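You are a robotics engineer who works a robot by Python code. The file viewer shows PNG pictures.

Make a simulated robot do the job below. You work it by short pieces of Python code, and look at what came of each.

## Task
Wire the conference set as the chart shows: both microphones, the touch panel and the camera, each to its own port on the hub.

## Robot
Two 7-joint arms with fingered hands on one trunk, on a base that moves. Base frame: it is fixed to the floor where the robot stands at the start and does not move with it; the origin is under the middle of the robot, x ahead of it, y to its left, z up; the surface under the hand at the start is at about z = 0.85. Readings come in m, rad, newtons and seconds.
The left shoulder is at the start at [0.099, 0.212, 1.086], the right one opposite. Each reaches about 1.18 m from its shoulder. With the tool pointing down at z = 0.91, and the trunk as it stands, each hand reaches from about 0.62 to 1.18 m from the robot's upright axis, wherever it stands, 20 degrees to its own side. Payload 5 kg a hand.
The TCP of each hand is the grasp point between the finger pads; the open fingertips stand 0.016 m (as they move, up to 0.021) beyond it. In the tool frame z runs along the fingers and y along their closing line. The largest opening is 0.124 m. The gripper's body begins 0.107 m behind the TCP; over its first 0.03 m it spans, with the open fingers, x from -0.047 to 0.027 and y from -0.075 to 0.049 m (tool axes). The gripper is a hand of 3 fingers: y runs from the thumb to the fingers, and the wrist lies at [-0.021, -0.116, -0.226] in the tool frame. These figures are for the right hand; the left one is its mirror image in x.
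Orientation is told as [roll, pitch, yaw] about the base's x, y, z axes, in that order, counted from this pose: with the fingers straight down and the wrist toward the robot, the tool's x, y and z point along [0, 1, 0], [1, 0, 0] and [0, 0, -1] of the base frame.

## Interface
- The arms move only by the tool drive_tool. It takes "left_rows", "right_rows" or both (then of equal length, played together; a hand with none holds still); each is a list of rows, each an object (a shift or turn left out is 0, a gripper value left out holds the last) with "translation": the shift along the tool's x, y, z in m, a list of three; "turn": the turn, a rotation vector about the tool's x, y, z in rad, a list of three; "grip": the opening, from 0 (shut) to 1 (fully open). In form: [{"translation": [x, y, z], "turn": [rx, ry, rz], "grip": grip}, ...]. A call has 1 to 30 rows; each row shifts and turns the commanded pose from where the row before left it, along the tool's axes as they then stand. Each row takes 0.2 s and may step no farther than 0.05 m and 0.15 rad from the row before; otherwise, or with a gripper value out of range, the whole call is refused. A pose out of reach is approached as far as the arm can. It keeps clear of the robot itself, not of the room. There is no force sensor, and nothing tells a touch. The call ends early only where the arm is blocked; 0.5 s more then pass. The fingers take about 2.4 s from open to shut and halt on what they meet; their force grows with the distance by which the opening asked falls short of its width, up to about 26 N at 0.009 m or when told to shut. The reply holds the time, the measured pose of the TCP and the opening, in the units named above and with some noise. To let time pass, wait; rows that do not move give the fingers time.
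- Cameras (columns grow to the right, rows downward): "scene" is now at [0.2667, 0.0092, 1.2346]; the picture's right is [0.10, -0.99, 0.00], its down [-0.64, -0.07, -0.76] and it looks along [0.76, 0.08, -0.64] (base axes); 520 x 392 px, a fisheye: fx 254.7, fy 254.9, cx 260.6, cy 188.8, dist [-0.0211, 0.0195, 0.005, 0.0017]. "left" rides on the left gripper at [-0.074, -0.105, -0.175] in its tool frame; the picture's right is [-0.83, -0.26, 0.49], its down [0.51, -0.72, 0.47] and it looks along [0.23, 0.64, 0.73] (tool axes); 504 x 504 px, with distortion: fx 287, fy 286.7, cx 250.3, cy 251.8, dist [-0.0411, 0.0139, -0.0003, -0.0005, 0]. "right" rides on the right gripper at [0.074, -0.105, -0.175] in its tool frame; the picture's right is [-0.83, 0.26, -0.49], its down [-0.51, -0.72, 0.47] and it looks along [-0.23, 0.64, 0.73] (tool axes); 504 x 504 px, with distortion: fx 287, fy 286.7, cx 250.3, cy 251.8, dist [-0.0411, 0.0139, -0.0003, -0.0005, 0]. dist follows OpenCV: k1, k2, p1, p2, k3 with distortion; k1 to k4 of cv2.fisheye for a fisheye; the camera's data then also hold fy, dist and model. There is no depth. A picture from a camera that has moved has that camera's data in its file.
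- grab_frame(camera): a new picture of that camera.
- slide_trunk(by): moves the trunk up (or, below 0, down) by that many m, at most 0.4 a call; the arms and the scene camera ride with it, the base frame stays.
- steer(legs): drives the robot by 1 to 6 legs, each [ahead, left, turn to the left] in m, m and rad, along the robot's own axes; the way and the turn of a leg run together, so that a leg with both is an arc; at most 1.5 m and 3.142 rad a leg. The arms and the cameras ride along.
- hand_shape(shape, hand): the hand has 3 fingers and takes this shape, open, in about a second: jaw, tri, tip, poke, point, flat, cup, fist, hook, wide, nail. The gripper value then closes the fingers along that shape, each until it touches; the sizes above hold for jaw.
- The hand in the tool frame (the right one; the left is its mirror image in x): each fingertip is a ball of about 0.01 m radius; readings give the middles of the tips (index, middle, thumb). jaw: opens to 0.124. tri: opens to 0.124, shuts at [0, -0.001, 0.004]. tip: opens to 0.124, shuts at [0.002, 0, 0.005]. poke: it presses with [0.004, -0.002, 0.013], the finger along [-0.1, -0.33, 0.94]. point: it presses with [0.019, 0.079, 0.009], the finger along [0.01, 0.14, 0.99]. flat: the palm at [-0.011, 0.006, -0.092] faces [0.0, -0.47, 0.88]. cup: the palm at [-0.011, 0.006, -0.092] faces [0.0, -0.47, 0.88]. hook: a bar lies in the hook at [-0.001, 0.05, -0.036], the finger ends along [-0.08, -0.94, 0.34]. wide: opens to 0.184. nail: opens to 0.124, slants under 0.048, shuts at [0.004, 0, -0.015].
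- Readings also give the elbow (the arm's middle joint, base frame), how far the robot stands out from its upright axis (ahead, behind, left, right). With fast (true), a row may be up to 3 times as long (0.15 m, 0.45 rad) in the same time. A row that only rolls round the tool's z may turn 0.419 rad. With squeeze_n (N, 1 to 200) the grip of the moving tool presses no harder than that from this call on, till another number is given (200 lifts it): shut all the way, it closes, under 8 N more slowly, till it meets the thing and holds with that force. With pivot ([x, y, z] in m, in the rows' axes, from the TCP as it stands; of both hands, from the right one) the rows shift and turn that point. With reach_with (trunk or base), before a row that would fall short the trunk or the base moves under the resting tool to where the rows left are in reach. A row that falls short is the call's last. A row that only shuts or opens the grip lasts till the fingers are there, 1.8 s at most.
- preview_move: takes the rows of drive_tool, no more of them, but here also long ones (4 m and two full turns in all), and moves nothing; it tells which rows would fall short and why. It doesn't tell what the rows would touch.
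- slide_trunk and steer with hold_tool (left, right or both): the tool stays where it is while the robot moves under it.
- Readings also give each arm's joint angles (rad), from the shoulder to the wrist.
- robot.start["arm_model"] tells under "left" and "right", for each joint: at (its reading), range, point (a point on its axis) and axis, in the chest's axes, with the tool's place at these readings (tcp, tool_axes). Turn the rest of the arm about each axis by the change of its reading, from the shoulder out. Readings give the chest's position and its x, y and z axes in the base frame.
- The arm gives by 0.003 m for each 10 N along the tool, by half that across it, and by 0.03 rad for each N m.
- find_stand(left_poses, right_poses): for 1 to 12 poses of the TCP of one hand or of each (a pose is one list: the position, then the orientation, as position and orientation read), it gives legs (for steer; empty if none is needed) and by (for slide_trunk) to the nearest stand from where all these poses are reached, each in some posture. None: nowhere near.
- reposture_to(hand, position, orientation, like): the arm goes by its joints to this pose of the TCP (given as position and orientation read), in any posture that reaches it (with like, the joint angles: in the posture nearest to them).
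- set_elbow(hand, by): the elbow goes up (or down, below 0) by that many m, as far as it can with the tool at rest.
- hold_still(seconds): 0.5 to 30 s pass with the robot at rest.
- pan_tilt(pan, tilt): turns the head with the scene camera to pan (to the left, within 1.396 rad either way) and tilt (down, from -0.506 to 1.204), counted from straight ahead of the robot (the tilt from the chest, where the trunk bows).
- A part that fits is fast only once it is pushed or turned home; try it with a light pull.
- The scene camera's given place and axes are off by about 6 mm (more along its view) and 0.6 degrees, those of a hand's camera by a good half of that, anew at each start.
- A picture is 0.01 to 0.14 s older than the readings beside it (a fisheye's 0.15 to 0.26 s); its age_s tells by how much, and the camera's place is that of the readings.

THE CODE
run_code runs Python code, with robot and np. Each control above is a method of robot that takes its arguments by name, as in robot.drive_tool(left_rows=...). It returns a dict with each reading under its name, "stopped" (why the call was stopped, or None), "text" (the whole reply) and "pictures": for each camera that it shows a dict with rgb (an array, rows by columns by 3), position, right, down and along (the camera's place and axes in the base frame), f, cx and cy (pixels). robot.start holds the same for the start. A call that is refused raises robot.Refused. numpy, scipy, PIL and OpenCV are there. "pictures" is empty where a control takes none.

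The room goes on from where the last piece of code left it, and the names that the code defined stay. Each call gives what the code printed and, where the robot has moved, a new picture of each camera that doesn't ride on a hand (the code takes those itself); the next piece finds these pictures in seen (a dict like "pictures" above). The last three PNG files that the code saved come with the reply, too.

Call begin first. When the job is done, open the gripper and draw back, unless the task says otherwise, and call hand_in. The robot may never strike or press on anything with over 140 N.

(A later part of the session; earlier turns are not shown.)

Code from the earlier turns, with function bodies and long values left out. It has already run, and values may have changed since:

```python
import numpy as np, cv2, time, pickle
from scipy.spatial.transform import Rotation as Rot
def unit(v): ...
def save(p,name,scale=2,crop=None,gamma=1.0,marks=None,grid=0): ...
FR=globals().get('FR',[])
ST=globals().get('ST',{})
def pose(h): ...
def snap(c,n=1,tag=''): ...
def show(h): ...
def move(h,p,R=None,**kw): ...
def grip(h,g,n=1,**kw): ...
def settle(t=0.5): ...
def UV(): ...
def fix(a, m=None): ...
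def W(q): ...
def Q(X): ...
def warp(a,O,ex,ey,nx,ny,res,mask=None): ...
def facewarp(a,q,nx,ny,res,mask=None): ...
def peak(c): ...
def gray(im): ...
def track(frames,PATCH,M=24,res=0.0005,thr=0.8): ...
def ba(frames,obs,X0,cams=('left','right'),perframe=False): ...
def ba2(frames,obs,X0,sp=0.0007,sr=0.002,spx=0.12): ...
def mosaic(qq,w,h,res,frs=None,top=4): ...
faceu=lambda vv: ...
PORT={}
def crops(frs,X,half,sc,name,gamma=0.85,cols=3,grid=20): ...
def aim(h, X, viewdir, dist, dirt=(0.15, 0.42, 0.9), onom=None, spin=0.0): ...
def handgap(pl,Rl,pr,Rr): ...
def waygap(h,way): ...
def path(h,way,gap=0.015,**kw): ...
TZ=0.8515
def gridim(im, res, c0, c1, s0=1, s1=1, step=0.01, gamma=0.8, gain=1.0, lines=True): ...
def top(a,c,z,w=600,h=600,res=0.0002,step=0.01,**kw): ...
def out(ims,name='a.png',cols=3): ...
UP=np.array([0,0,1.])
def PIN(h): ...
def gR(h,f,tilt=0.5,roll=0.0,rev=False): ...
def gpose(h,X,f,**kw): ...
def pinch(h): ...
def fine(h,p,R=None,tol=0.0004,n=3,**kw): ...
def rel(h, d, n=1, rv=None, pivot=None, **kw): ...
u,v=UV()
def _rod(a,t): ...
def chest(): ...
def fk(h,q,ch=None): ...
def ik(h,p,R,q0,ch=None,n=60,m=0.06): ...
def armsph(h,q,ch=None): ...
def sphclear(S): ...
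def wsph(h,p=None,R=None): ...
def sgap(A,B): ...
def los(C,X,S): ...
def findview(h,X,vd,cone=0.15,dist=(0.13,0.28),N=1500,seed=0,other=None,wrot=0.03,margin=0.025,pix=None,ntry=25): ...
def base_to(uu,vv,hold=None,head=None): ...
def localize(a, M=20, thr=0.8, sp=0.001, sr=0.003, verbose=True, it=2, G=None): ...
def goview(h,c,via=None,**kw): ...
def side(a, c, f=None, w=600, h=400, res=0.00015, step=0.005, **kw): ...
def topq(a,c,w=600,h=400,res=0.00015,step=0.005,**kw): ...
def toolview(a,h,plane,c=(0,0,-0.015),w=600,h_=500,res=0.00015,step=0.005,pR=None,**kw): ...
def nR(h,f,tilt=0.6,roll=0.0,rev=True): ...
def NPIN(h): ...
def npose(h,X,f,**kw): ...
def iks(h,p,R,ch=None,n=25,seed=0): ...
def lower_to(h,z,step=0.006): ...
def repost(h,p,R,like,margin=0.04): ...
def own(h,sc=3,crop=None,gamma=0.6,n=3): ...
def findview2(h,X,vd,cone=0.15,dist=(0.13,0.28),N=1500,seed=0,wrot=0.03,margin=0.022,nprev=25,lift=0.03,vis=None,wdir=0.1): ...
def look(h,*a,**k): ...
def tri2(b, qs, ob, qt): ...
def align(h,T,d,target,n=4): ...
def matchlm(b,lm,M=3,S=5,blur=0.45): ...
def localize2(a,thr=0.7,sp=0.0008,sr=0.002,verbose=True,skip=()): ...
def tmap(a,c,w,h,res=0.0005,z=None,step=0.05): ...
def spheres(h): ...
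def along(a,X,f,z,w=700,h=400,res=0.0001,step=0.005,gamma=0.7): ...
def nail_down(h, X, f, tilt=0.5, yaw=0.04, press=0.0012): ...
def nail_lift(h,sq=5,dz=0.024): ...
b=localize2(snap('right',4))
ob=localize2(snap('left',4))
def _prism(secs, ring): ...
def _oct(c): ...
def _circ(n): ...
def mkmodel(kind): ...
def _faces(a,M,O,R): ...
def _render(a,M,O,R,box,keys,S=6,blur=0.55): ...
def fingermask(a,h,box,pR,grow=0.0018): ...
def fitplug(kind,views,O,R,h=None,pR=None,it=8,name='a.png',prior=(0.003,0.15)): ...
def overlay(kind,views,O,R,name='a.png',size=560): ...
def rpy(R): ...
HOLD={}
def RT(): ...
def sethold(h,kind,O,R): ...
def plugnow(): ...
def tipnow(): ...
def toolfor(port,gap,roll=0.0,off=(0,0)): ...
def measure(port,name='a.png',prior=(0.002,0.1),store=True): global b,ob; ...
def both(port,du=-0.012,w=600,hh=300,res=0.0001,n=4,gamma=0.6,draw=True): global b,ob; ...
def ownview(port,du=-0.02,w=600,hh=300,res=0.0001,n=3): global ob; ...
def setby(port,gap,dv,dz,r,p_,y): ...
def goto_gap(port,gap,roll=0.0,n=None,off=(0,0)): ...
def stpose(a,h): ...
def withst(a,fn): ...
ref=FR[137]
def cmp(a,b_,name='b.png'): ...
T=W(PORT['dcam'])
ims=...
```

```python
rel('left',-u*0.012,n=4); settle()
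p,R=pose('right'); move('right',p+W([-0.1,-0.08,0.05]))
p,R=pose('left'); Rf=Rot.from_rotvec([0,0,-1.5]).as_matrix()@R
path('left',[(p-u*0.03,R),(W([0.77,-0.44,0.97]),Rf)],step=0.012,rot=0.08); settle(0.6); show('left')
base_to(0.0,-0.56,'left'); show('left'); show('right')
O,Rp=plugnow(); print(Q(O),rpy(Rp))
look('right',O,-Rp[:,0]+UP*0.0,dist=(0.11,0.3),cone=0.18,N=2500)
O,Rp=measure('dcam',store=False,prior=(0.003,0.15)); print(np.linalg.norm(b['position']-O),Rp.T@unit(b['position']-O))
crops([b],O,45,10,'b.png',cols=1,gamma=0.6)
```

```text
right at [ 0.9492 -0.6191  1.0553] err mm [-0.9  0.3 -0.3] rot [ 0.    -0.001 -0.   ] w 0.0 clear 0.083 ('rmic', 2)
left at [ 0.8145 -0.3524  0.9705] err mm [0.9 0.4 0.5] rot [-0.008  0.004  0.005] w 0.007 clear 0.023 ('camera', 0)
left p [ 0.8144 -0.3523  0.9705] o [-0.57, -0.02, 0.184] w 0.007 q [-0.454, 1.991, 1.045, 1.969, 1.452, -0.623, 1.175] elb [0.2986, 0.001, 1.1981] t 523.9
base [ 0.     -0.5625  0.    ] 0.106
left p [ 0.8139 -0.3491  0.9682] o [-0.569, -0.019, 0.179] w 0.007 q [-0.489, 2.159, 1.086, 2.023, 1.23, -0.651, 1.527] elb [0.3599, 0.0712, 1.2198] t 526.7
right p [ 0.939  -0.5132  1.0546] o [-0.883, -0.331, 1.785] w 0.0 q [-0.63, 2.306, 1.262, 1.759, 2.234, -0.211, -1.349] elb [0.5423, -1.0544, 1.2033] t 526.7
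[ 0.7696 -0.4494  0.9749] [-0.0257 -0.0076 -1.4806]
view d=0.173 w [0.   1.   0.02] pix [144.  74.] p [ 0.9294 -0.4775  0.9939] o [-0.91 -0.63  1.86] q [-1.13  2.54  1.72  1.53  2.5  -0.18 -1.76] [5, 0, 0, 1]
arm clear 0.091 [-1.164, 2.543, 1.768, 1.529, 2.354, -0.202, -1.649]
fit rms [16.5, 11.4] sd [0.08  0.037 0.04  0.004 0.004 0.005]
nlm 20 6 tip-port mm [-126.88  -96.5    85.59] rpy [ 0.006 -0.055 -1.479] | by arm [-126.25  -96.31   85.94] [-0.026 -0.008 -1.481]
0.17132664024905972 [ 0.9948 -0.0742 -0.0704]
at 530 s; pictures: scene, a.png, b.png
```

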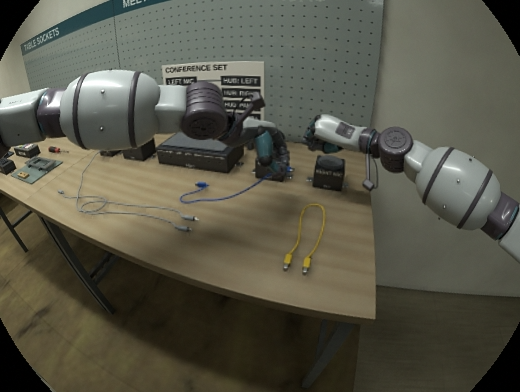

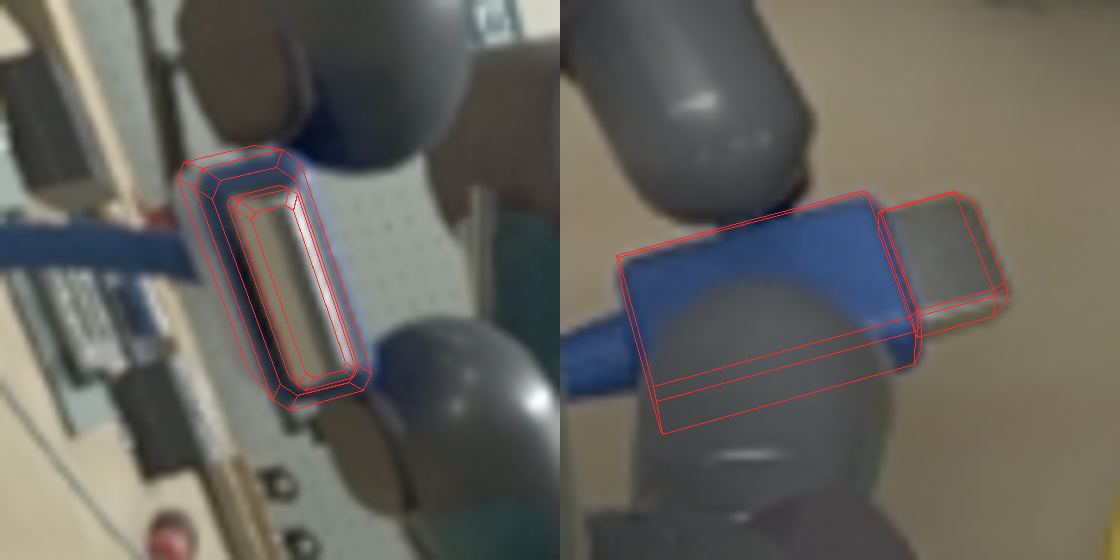

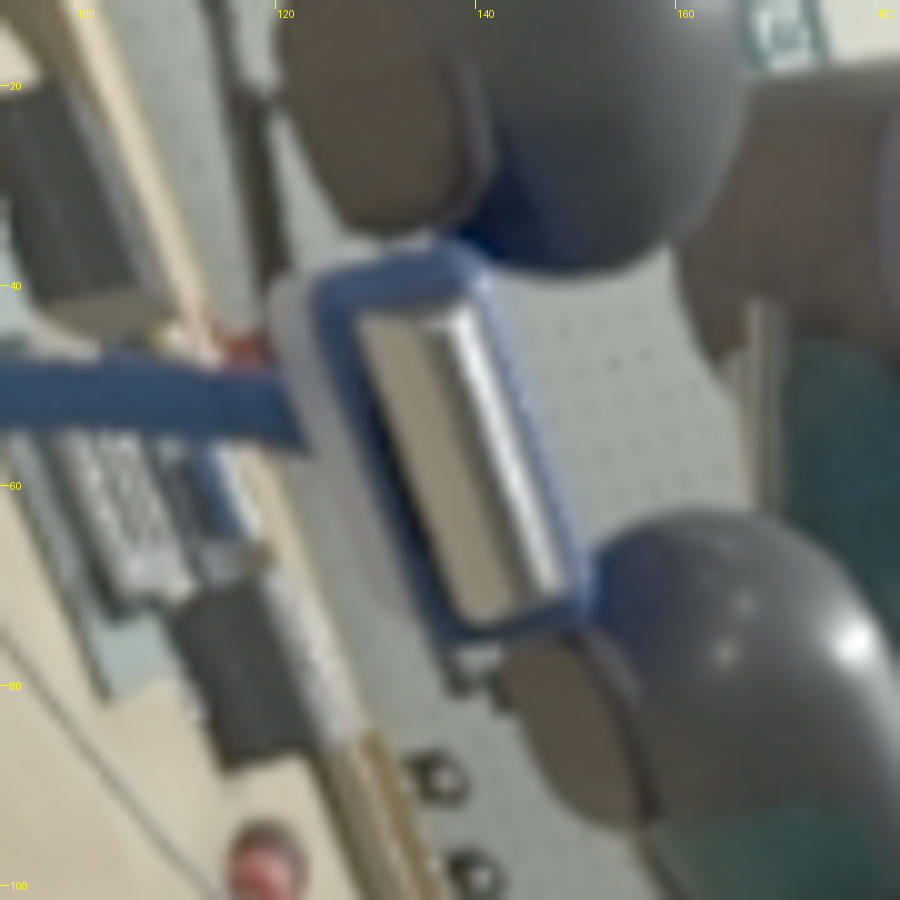

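```python
sethold('left','usb',O,Rp); ref=ob
T=O+Rp[:,0]*0.009
i1=gridim(warp(b,T-Rp[:,0]*0.001,Rp[:,1],-Rp[:,2],600,400,0.00004),0.00004,0,0,1,-1,0.002,gamma=0.7)
i2=gridim(warp(ob,O+Rp[:,0]*0.004+Rp[:,2]*0.00225,Rp[:,0],-Rp[:,1],600,400,0.00004),0.00004,0.004,0,1,-1,0.002,gamma=0.7)
a=fix(FR[38]); print([ (x['id'],x['cam']) for x in FR[33:42]])
out([i1,i2])
save(FR[13],'b.png',14,crop=(30,300,135,360))
```

```text
in hand [-14.3  -2.5   2.1] [-0.87   0.024  0.492]
[(33, 'left'), (34, 'left'), (35, 'left'), (36, 'left'), (37, 'left'), (38, 'left'), (39, 'left'), (40, 'left'), (41, 'left')]
at 530 s; pictures: a.png, b.png
```

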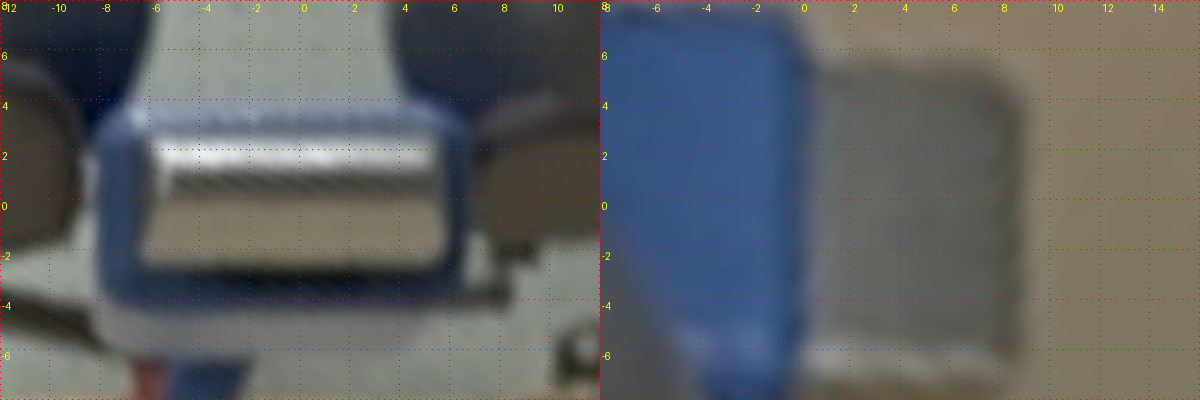

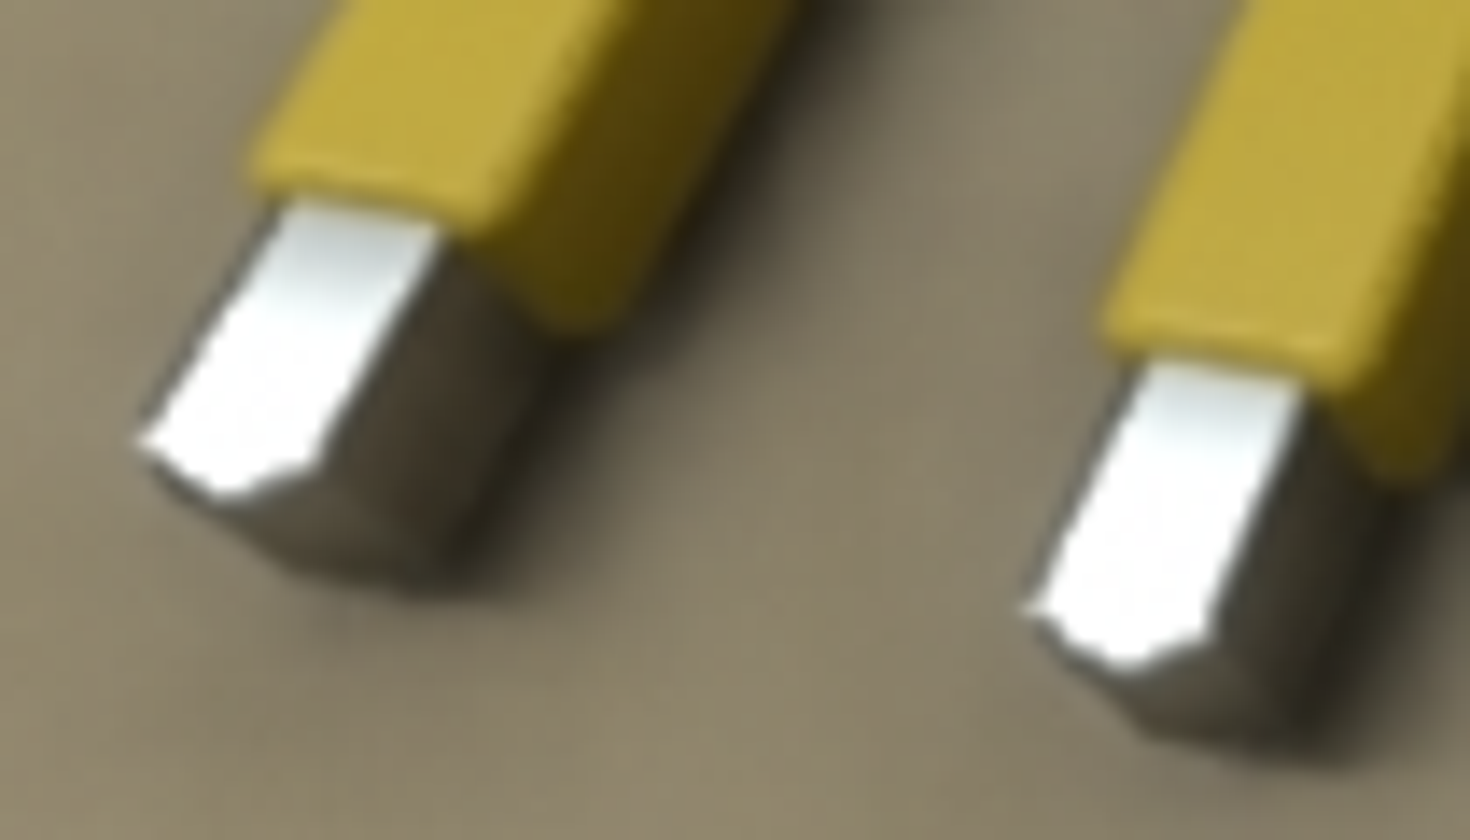

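```python
p,R=pose('right'); move('right',p+W([-0.04,-0.12,0.06]))
p,R=pose('left'); move('left',p+W([0.0,0.06,-0.02]),step=0.012)
base_to(0.0,-0.63,'left')
pi,Ri=toolfor('dcam',0.02)
path('left',[(pi-u*0.025+UP*0.02,Ri),(pi,Ri)],step=0.01,rot=0.06); settle(0.5); show('left')
look('right',W(PORT['dcam'])-u*0.01,W([0.12,1,-0.24]),dist=(0.3,0.48),cone=0.08,N=2500,wdir=0.3)
goto_gap('dcam',0.003)
ims=both('dcam'); out(ims); cmp(ref,ob)
```

```text
right at [ 0.9494 -0.4968  1.0531] err mm [-0.8 -0.2 -1. ] rot [0. 0. 0.] w 0.0 clear 0.049 ('rmic', 13)
left at [ 0.8068 -0.2906  0.9495] err mm [-0.3 -1.4  1.2] rot [0. 0. 0.] w 0.0076 clear 0.045 ('camera', 4)
base [-0.0015 -0.6275  0.    ] 0.109
left at [ 0.8878 -0.2642  0.8842] err mm [-0.7 -1.   0.2] rot [0.004 0.003 0.004] w 0.0068 clear 0.022 ('camera', 3)
left p [ 0.8879 -0.2642  0.8843] o [-0.512, -0.016, 1.659] w 0.0068 q [-0.648, 2.457, 1.08, 1.791, 1.023, -1.634, 2.84] elb [0.4844, -0.083, 1.2041] t 541.9
view d=0.384 w [ 0.16  0.95 -0.25] pix [74. 95.] p [ 1.005  -0.6097  0.9967] o [-0.89 -0.57  1.69] q [-1.05  2.53  1.64  1.4   2.33 -0.16 -1.56] [32, 0, 0, 0]
arm clear 0.126 [-1.061, 2.536, 1.662, 1.395, 2.288, -0.168, -1.538]
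nlm 28 20 tip-port by arm [-2.6  1.1 -0.2] [-0.004 -0.     0.001] port [ 896.6 -361.9  889.2] w 0.0071 los [ 0.15  0.96 -0.24] [ 0.17  0.5  -0.85]
at 547 s; pictures: scene, a.png, b.png
```

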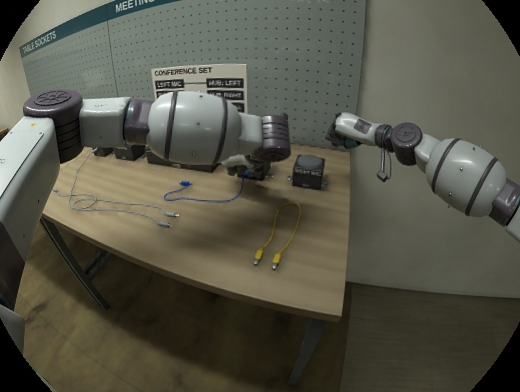

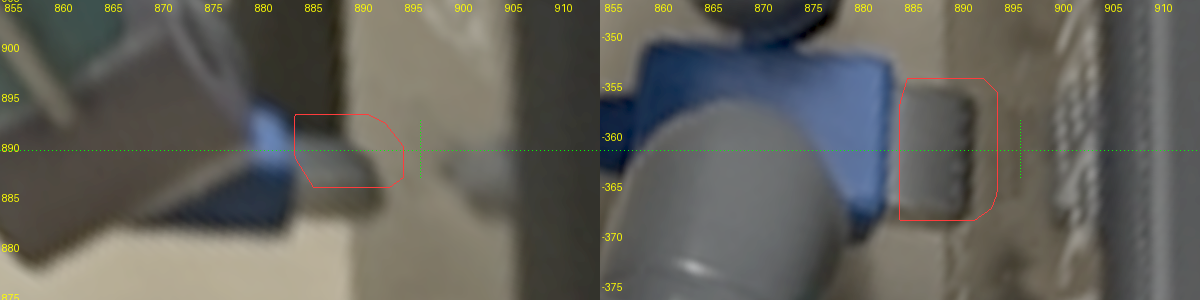

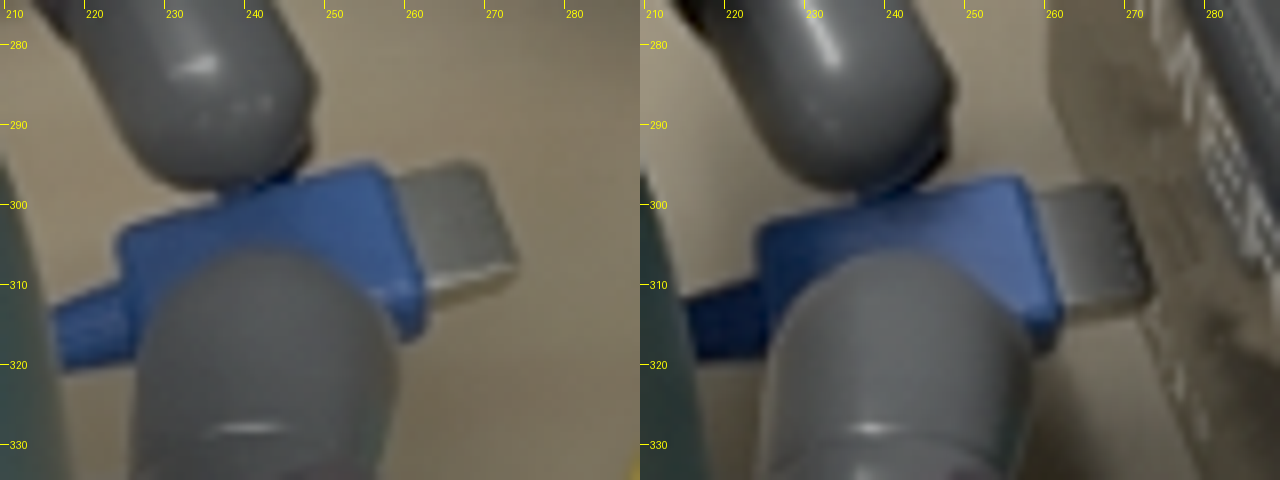

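```python
rel('left',-u*0.017+UP*0.002,n=4); settle(0.6)
O,Rp=plugnow(); Rp=Rp@Rot.from_euler('xyz',[0,0.07,-0.07]).as_matrix(); sethold('left','usb',O+W([-0.0015,0.0003,-0.002]),Rp)
O,Rp=measure('dcam',store=False,prior=(0.002,[0.05,0.1,0.1])); print(ST['left_fingertips'])
```

```text
in hand [-12.   -2.2   3.1] [-0.833 -0.047  0.551]
fit rms [19.6, 15.4] sd [0.108 0.152 0.182 0.022 0.013 0.012]
nlm 28 21 tip-port mm [-20.89   1.7   -2.64] rpy [0.16  0.243 0.047] | by arm [-19.89   0.17   0.18] [-0.003  0.069 -0.065]
[[-0.0055, 0.012, -0.0141], [0.0131, -0.0018, -0.0711], [-0.003, -0.0179, -0.0164]]
at 549 s; pictures: scene, a.png
```

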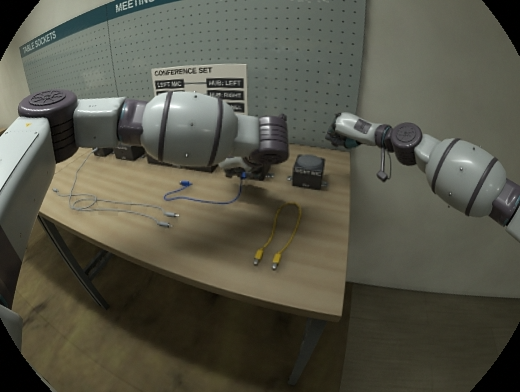

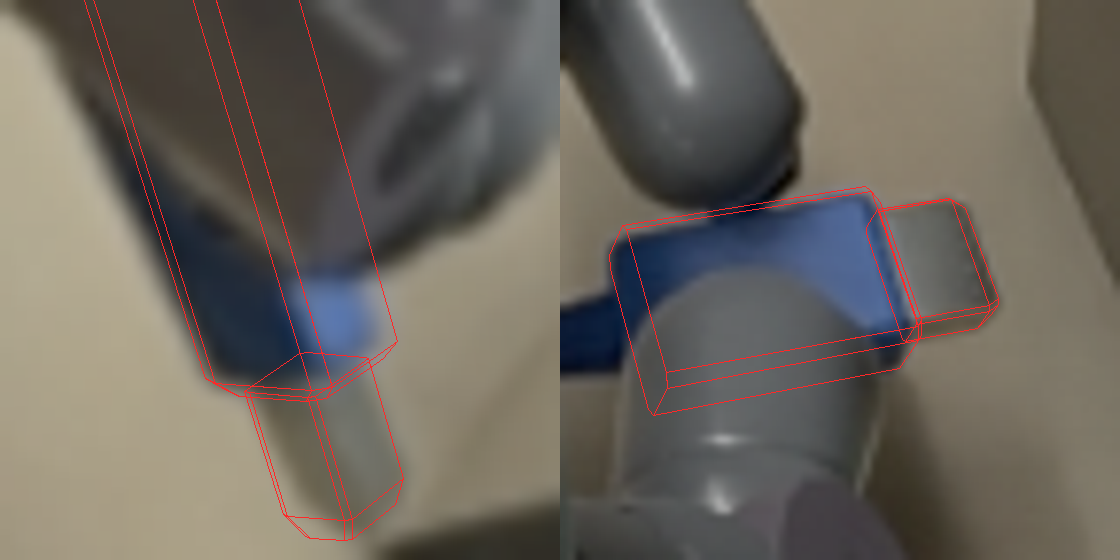

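```python
p,R=npose('left',W([0.825,-0.362,TZ+0.03]),u,tilt=0.5)
move('left',p,R,step=0.008,rot=0.05,margin=0.0); settle(); lower_to('left',TZ+0.0115)
grip('left',0.22,n=2,squeeze_n=200); settle(); rel('left',UP*0.018-u*0.012,n=3); settle()
a=fix(snap('left',4)); Xf=W([0.838,-0.362,0]); out([along(a,Xf-u*0.01,u,TZ+0.008)])
```

```text
left at [ 0.8626 -0.2676  0.865 ] err mm [-0.9  0.2 -1. ] rot [ 0.003  0.    -0.003] w 0.0073 clear 0.020 ('table', 2)
pinch (array([ 0.8583, -0.2558,  0.8643]), array([ 0.8586, -0.2854,  0.8667]))
left width 0.0331 tips [[-0.0051, 0.0241, -0.0138], [0.013, -0.0045, -0.057], [-0.0022, -0.0278, -0.0181]]
at 557 s; pictures: scene, a.png
```

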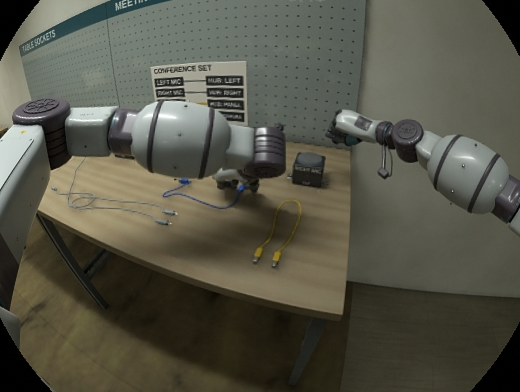

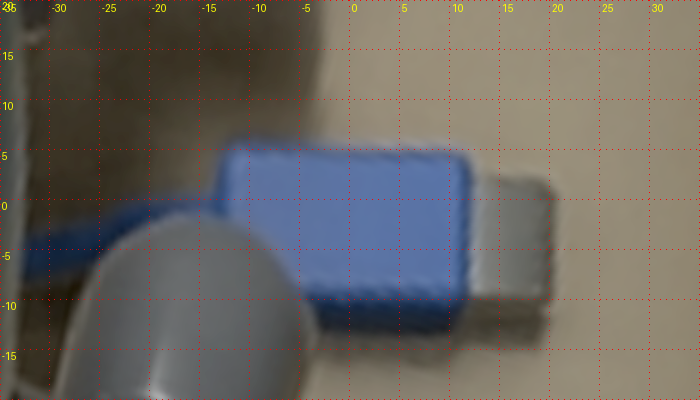

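```python
f=Rot.from_rotvec([0,0,-0.04]).as_matrix()@u
Xfront=Xf+u*0.002-v*0.0028
nail_down('left',Xfront-f*0.0175,f,yaw=0.07)
i0,a=own('left'); a_open=a
grip('left',0.0,n=2,squeeze_n=5); grip('left',0.0,n=1,squeeze_n=9); settle(); i1,a_tab=own('left',n=4)
rel('left',UP*0.034,n=6); settle(); i2,a_up=own('left',n=4); print(ST['left_fingertips'],ST['left_grip_width'])
cmp(a_tab,a_up,'a.png')
p,R=stpose(a_tab,'left')
O,Rp=withst(a_tab,lambda:fitplug('usb',[fix(a_tab)],np.r_[(Xfront)[:2],TZ+0.004],np.c_[f,np.cross(UP,f),UP],'left',pR=(p,R),name='b.png',prior=(np.array([0.003,0.003,0.0001]),[0.002,0.002,0.2])))
HOLD.update(h='left',kind='usb',O=R.T@(O-p),R=R.T@Rp); print(HOLD,rpy(Rp))
```

```text
left fine err [-1.1 -0.5 -1.4] [-0.     0.002  0.   ]
down [-0.2  2.  -1.8] [8.2 9.3]
left width 0.0097 tips [[-0.0064, 0.0126, -0.0147], [0.0129, -0.0051, -0.0652], [-0.003, -0.0182, -0.0163]]
left width 0.0093 tips [[-0.0064, 0.0126, -0.0147], [0.0124, -0.003, -0.07], [-0.0028, -0.0173, -0.0169]]
[[-0.0064, 0.0126, -0.0147], [0.0134, -0.0035, -0.0709], [-0.0025, -0.0176, -0.0168]] 0.0081
fit rms [13.3] sd [0.066 0.197 0.272 0.006 0.006 0.014]
{'h': 'left', 'kind': 'usb', 'O': array([-0.0178, -0.0044, -0.0019]), 'R': array([[-0.8748, -0.0766, -0.4785],
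       [-0.0882,  0.9961,  0.0017],
       [ 0.4765,  0.0437, -0.8781]])} [-0.0018  0.0008 -0.0581]
at 567 s; pictures: scene, a.png, b.png
```

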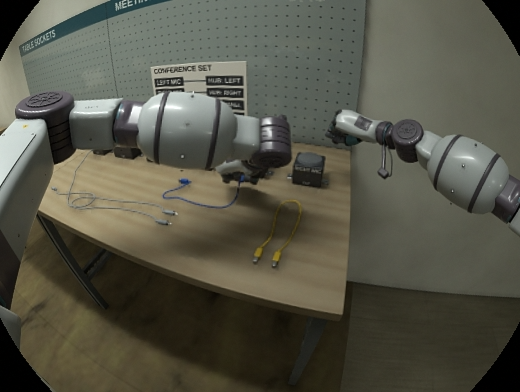

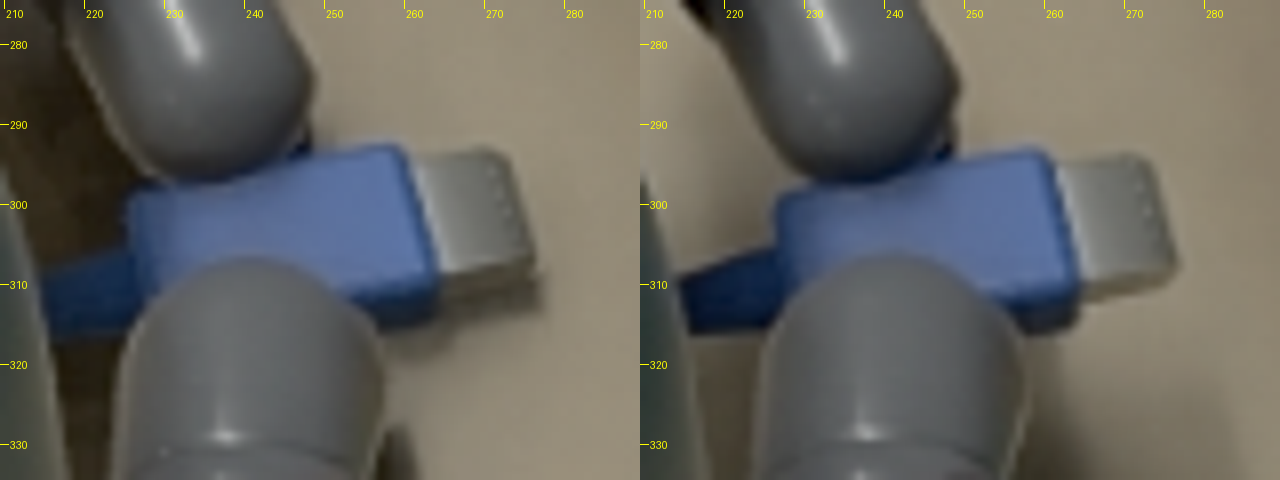

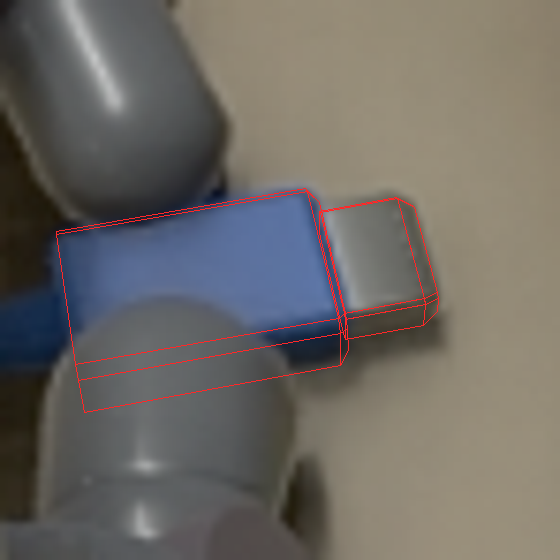

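```python
goto_gap('dcam',0.012,off=(0,0.001)); goto_gap('dcam',0.003,off=(0,0.001))
out(both('dcam')); cmp(a_up,ob)
```

```text
nlm 28 11 tip-port by arm [-3.6 -0.6  2.3] [-0.002  0.007 -0.   ] port [ 896.6 -361.9  889.2] w 0.0081 los [ 0.15  0.96 -0.24] [ 0.1   0.5  -0.86]
at 571 s; pictures: scene, a.png, b.png
```

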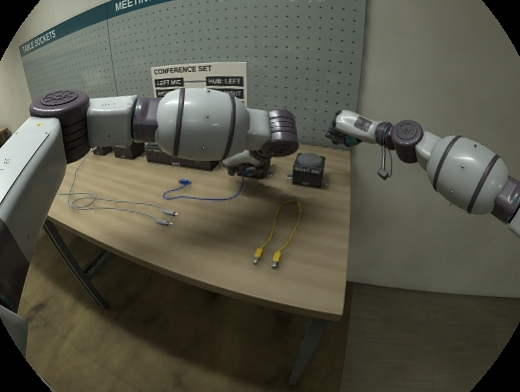

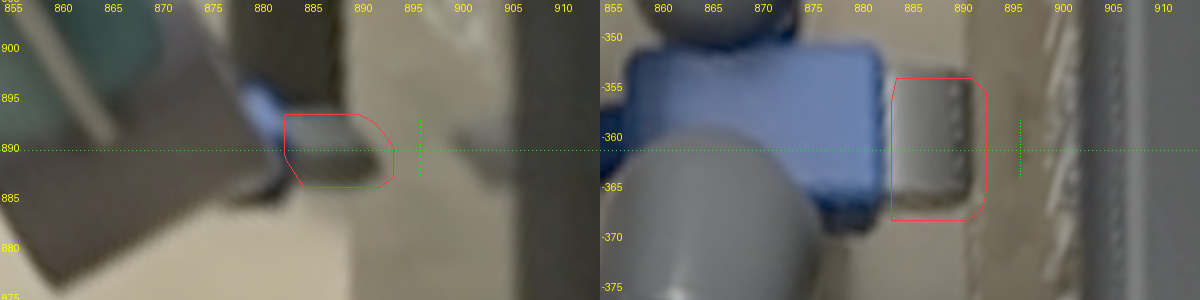

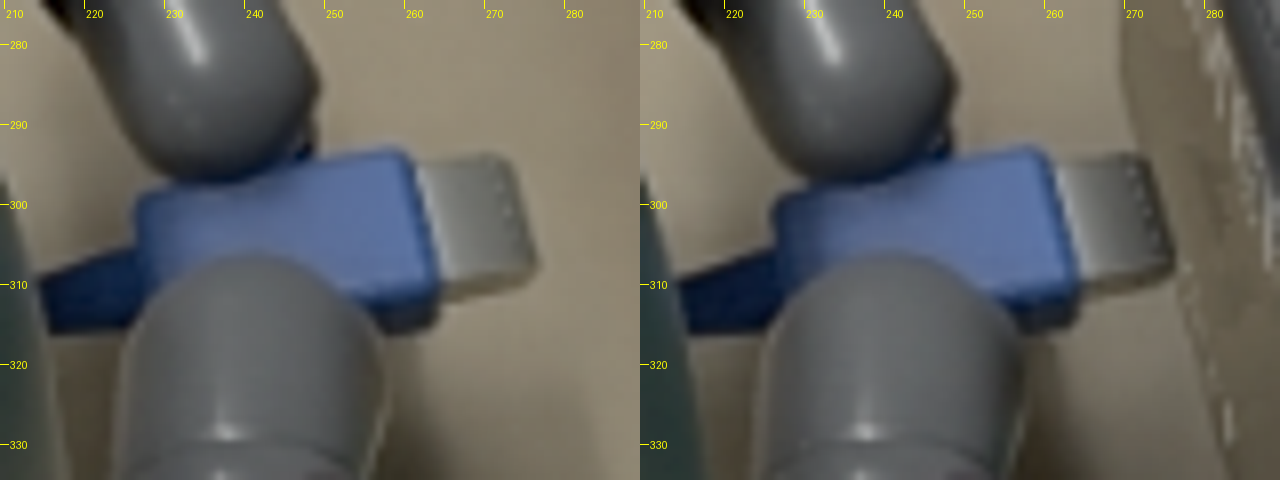

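```python
HOLD['O']=HOLD['O']-HOLD['R'][:,0]*0.0012
rel('left',W([0.0037,-0.0006,-0.0002]),n=3); settle(0.6)
out(both('dcam',w=400,hh=240,du=-0.008))
```

```text
nlm 28 9 tip-port by arm [-0.4 -1.9  2.9] [-0.002  0.008 -0.002] port [ 896.6 -361.9  889.2] w 0.0081 los [ 0.17  0.96 -0.24] [ 0.1   0.51 -0.85]
at 572 s; pictures: scene, a.png
```

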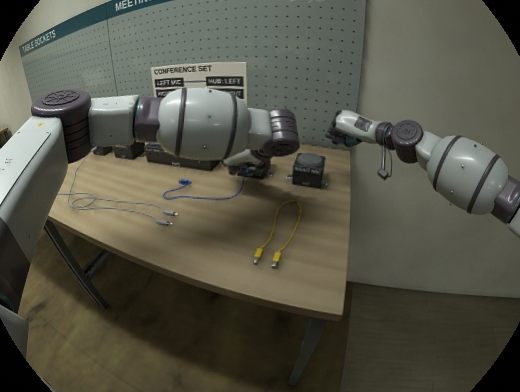

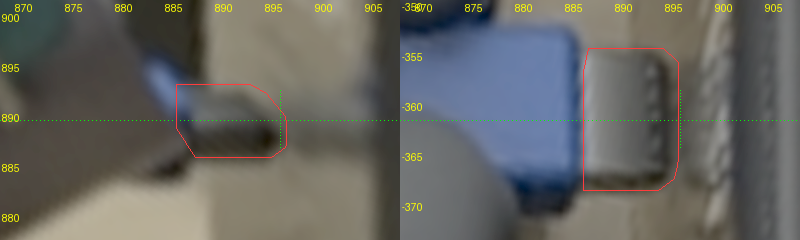

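```python
ims=[]
for k in range(3):
    rel('left',u*0.0015,n=2); settle(0.5); ims+=both('dcam',w=400,hh=240,du=-0.008)
out(ims,cols=2)
```

```text
nlm 28 8 tip-port by arm [-1.6 -1.4  2.5] [-0.002  0.008 -0.002] port [ 896.6 -361.9  889.2] w 0.0081 los [ 0.17  0.96 -0.24] [ 0.1   0.51 -0.86]
nlm 28 7 tip-port by arm [ 0.9 -1.6  1.3] [-0.002  0.008 -0.002] port [ 896.6 -361.9  889.2] w 0.0081 los [ 0.17  0.96 -0.24] [ 0.09  0.51 -0.86]
nlm 28 7 tip-port by arm [ 1.9 -2.1  2.5] [-0.002  0.008 -0.002] port [ 896.6 -361.9  889.2] w 0.0082 los [ 0.17  0.96 -0.24] [ 0.09  0.51 -0.85]
at 576 s; pictures: scene, a.png
```

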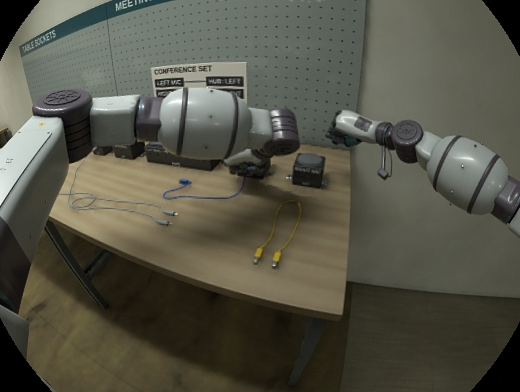

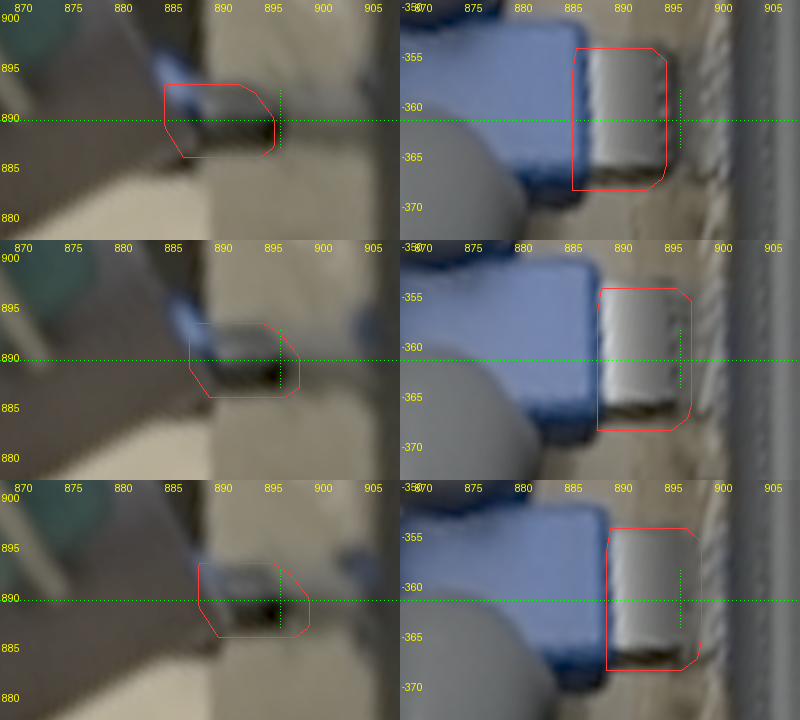

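```python
ims=[]
for k in range(2):
    rel('left',u*0.0015,n=2); settle(0.5); ims+=both('dcam',w=400,hh=240,du=-0.008)
out(ims,cols=2); cmp(a_up,ob)
```

```text
nlm 26 7 tip-port by arm [ 3.4 -2.4  2.1] [-0.002  0.008 -0.002] port [ 896.6 -361.9  889.2] w 0.0082 los [ 0.17  0.96 -0.24] [ 0.08  0.51 -0.86]
nlm 25 9 tip-port by arm [ 3.4 -1.2  2.8] [-0.002  0.008 -0.002] port [ 896.6 -361.9  889.2] w 0.0082 los [ 0.17  0.96 -0.24] [ 0.08  0.51 -0.86]
at 578 s; pictures: scene, a.png, b.png
```

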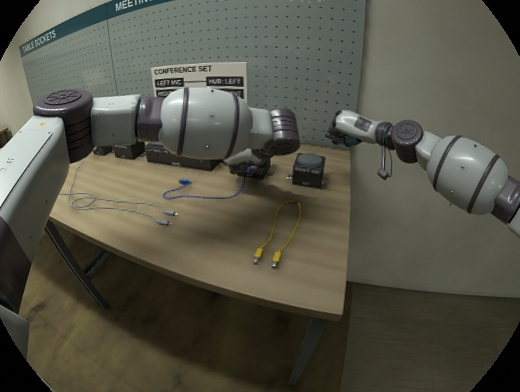

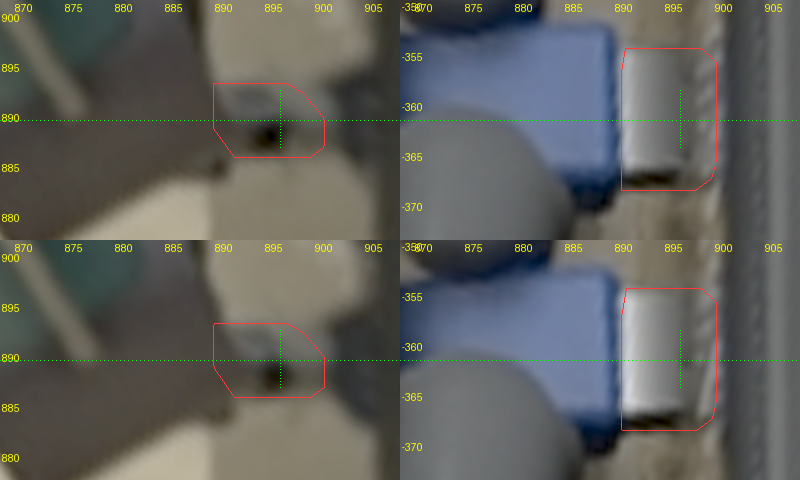

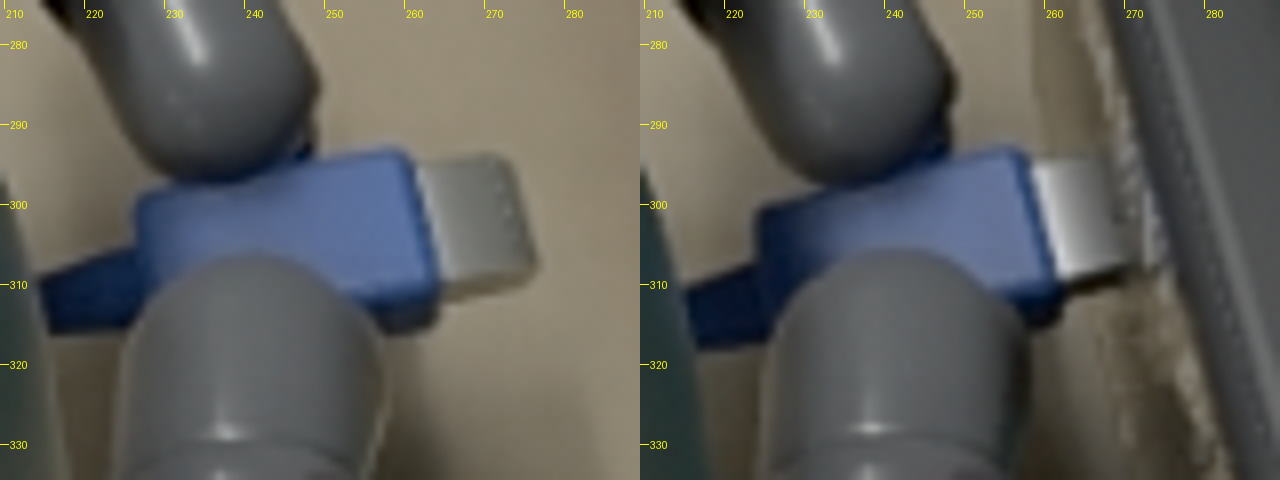

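```python
T=W(PORT['dcam'])
rel('left',0*u,n=3,rv=-UP*0.08,pivot=T); settle(0.5); ims=both('dcam',w=500,hh=260,du=-0.016,draw=False)
grip('left',0.0,n=1,squeeze_n=15); settle(0.5)
rel('left',u*0.0015,n=2); settle(0.5); ims+=both('dcam',w=500,hh=260,du=-0.016,draw=False)
out(ims,cols=2); cmp(a_up,ob)
```

```text
nlm 26 11 tip-port by arm [ 6.4 -1.1  2.1] [-0.001  0.004 -0.081] port [ 896.6 -361.9  889.2] w 0.0081 los [ 0.15  0.96 -0.24] [ 0.08  0.5  -0.86]
left width 0.0075 tips [[-0.0064, 0.0126, -0.0147], [0.0134, -0.0035, -0.0709], [-0.0031, -0.0182, -0.0159]]
nlm 25 11 tip-port by arm [ 6.9 -1.   2.1] [ 0.001  0.004 -0.079] port [ 896.6 -361.9  889.2] w 0.0078 los [ 0.15  0.96 -0.24] [ 0.07  0.5  -0.86]
at 582 s; pictures: scene, a.png, b.png
```

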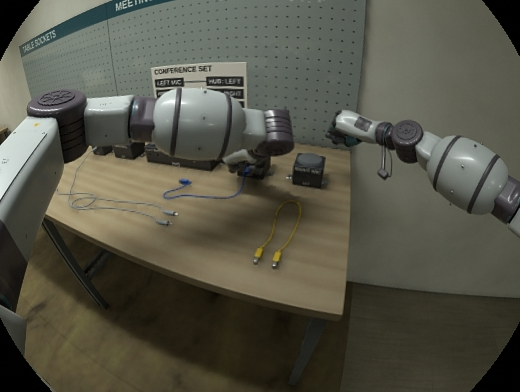

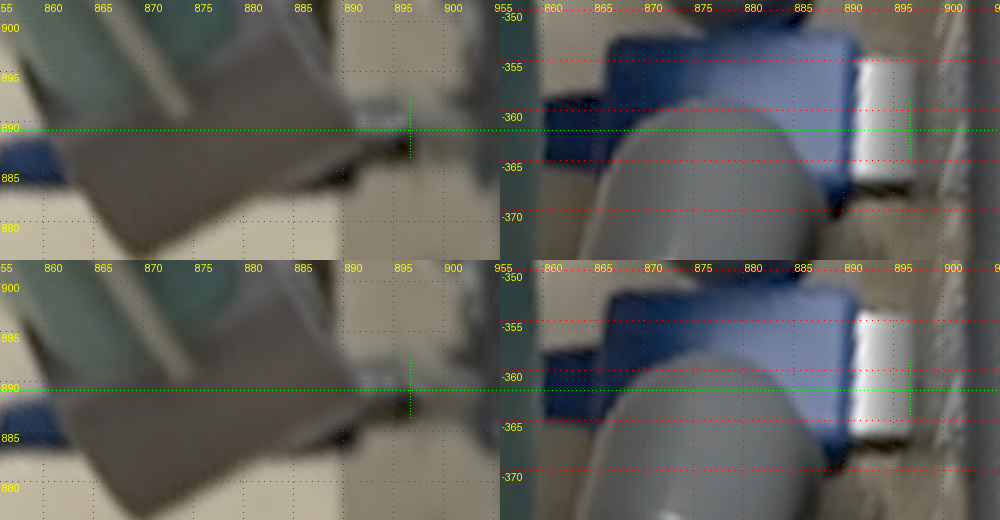

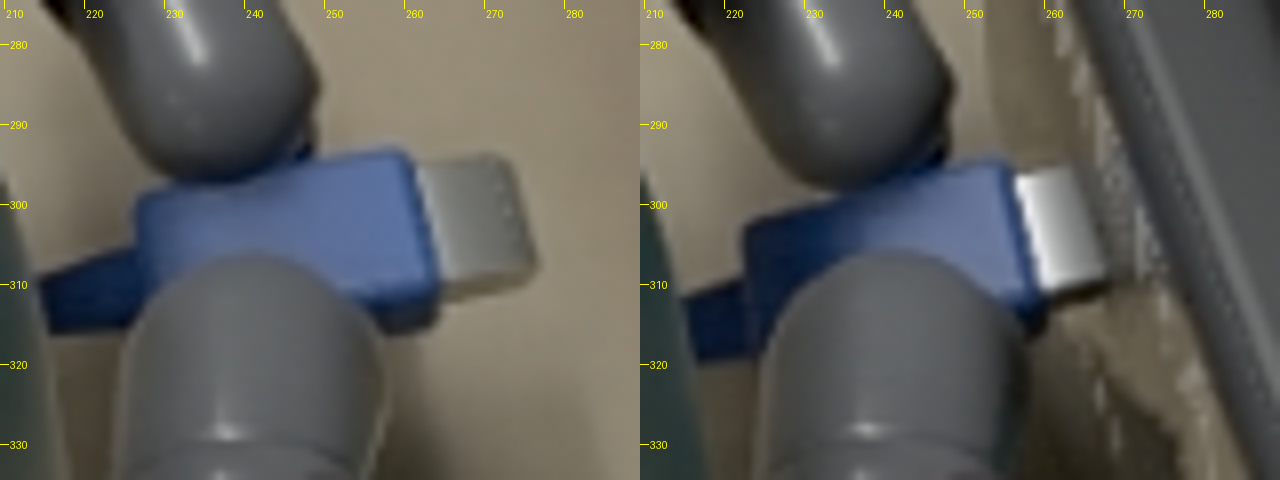

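```python
rel('left',UP*0.002,n=2); settle(0.5); ims=both('dcam',w=500,hh=260,du=-0.016,draw=False)
rel('left',u*0.002+UP*0.0005,n=2); settle(0.5); ims+=both('dcam',w=500,hh=260,du=-0.016,draw=False)
out(ims,cols=2)
```

```text
nlm 24 9 tip-port by arm [ 6.  -1.2  4. ] [ 0.001  0.005 -0.079] port [ 896.6 -361.9  889.2] w 0.0078 los [ 0.15  0.96 -0.24] [ 0.07  0.5  -0.87]
nlm 24 10 tip-port by arm [ 7.7 -1.1  3.3] [ 0.001  0.005 -0.079] port [ 896.6 -361.9  889.2] w 0.0078 los [ 0.15  0.96 -0.24] [ 0.06  0.5  -0.87]
at 584 s; pictures: scene, a.png
```

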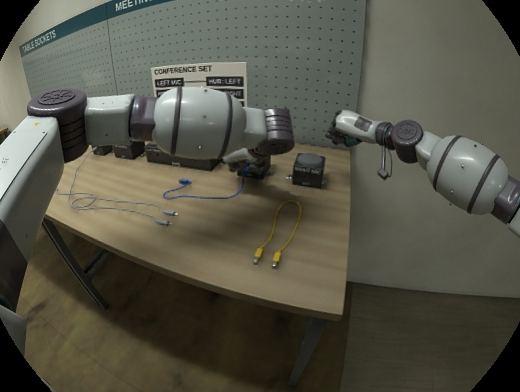

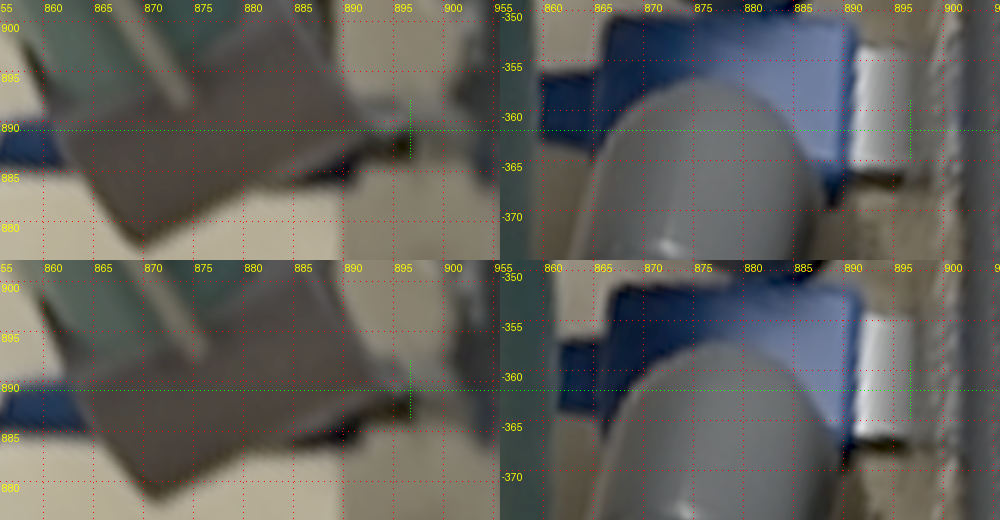

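```python
rel('left',-u*0.001); grip('left',0.21,n=2,squeeze_n=200); settle(); ims=both('dcam',w=600,hh=300,du=-0.022,draw=False)
rel('left',-u*0.02+UP*0.003,n=4); settle(); ims+=both('dcam',w=600,hh=300,du=-0.022,draw=False); print(Q(np.array(pinch('left'))))
out(ims,cols=2)
```

```text
left width 0.0277 tips [[-0.0038, 0.0243, -0.0146], [0.0127, -0.0049, -0.057], [-0.0023, -0.0241, -0.0155]]
nlm 23 9 tip-port by arm [ 9.  -2.9  5.2] [ 0.001  0.005 -0.079] port [ 896.6 -361.9  889.2] w 0.0277 los [ 0.13  0.96 -0.24] [ 0.03  0.5  -0.87]
nlm 28 19 tip-port by arm [-10.   -2.4   5.6] [ 0.001  0.005 -0.079] port [ 896.6 -361.9  889.2] w 0.0277 los [ 0.13  0.96 -0.24] [ 0.12  0.49 -0.86]
[[ 0.8603 -0.3352  0.8994]
 [ 0.859  -0.3836  0.8994]]
at 588 s; pictures: scene, a.png
```

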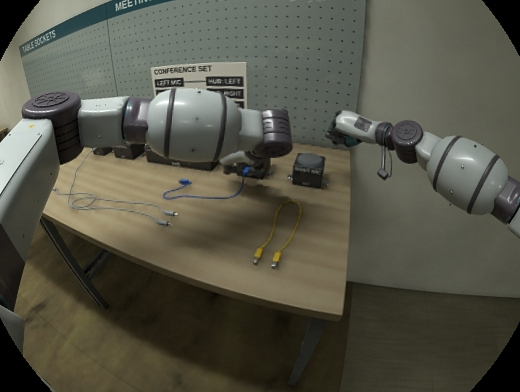

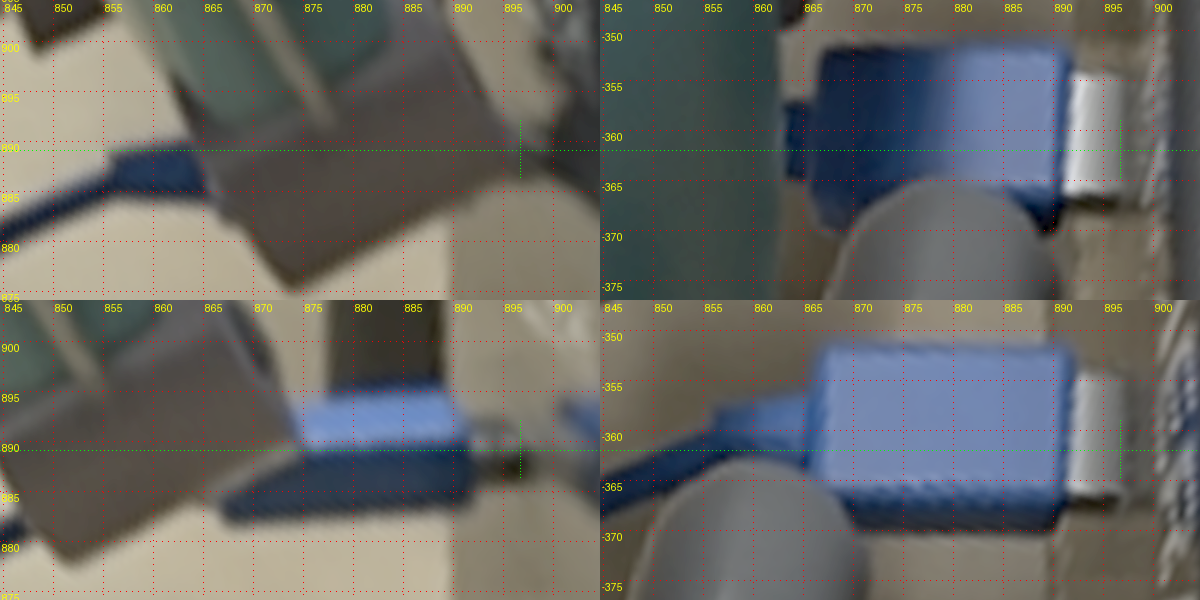

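```python
def pinch_to(h,q,n=3):
    c=np.mean(pinch(h),0); d=W(q)-c; rel(h,d,n=max(n,int(np.linalg.norm(d)/0.005)+1)); settle(); print('pinch',np.round(Q(np.array(pinch(h)))*1e3,1).ravel())
rel('left',0*u,n=2,rv=UP*0.04,pivot=np.mean(pinch('left'),0))
pinch_to('left',[0.855,-0.361,0.8875])
grip('left',0.0,n=2,squeeze_n=14); settle(); ims=both('dcam',du=-0.022,draw=False)
for k in range(2):
    rel('left',u*0.004,n=3); settle(); ims+=both('dcam',du=-0.022,draw=False); print(np.round(Q(np.array(pinch('left')))*1e3,1).ravel())
out(ims,cols=2)
```

```text
pinch [ 853.7 -336.7  890.2  854.2 -385.2  890.2]
left width 0.0002 tips [[-0.0065, 0.0073, -0.015], [0.0118, -0.0052, -0.0672], [-0.0024, -0.012, -0.0174]]
nlm 28 15 tip-port by arm [-15.5  -2.3  -3.3] [-0.001  0.006 -0.041] port [ 896.6 -361.9  889.2] w 0.0002 los [ 0.13  0.96 -0.24] [ 0.13  0.52 -0.84]
nlm 28 14 tip-port by arm [-14.   -3.   -5.3] [-0.001  0.006 -0.041] port [ 896.6 -361.9  889.2] w 0.0002 los [ 0.13  0.96 -0.24] [ 0.13  0.52 -0.84]
[ 858.1 -353.5  890.3  854.3 -373.2  890.3]
nlm 28 14 tip-port by arm [-11.2  -2.6  -3.9] [-0.002  0.005 -0.041] port [ 896.6 -361.9  889.2] w 0.0002 los [ 0.13  0.96 -0.24] [ 0.11  0.52 -0.85]
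[ 860.9 -353.1  891.7  857.1 -372.8  891.7]
at 596 s; pictures: scene, a.png
```

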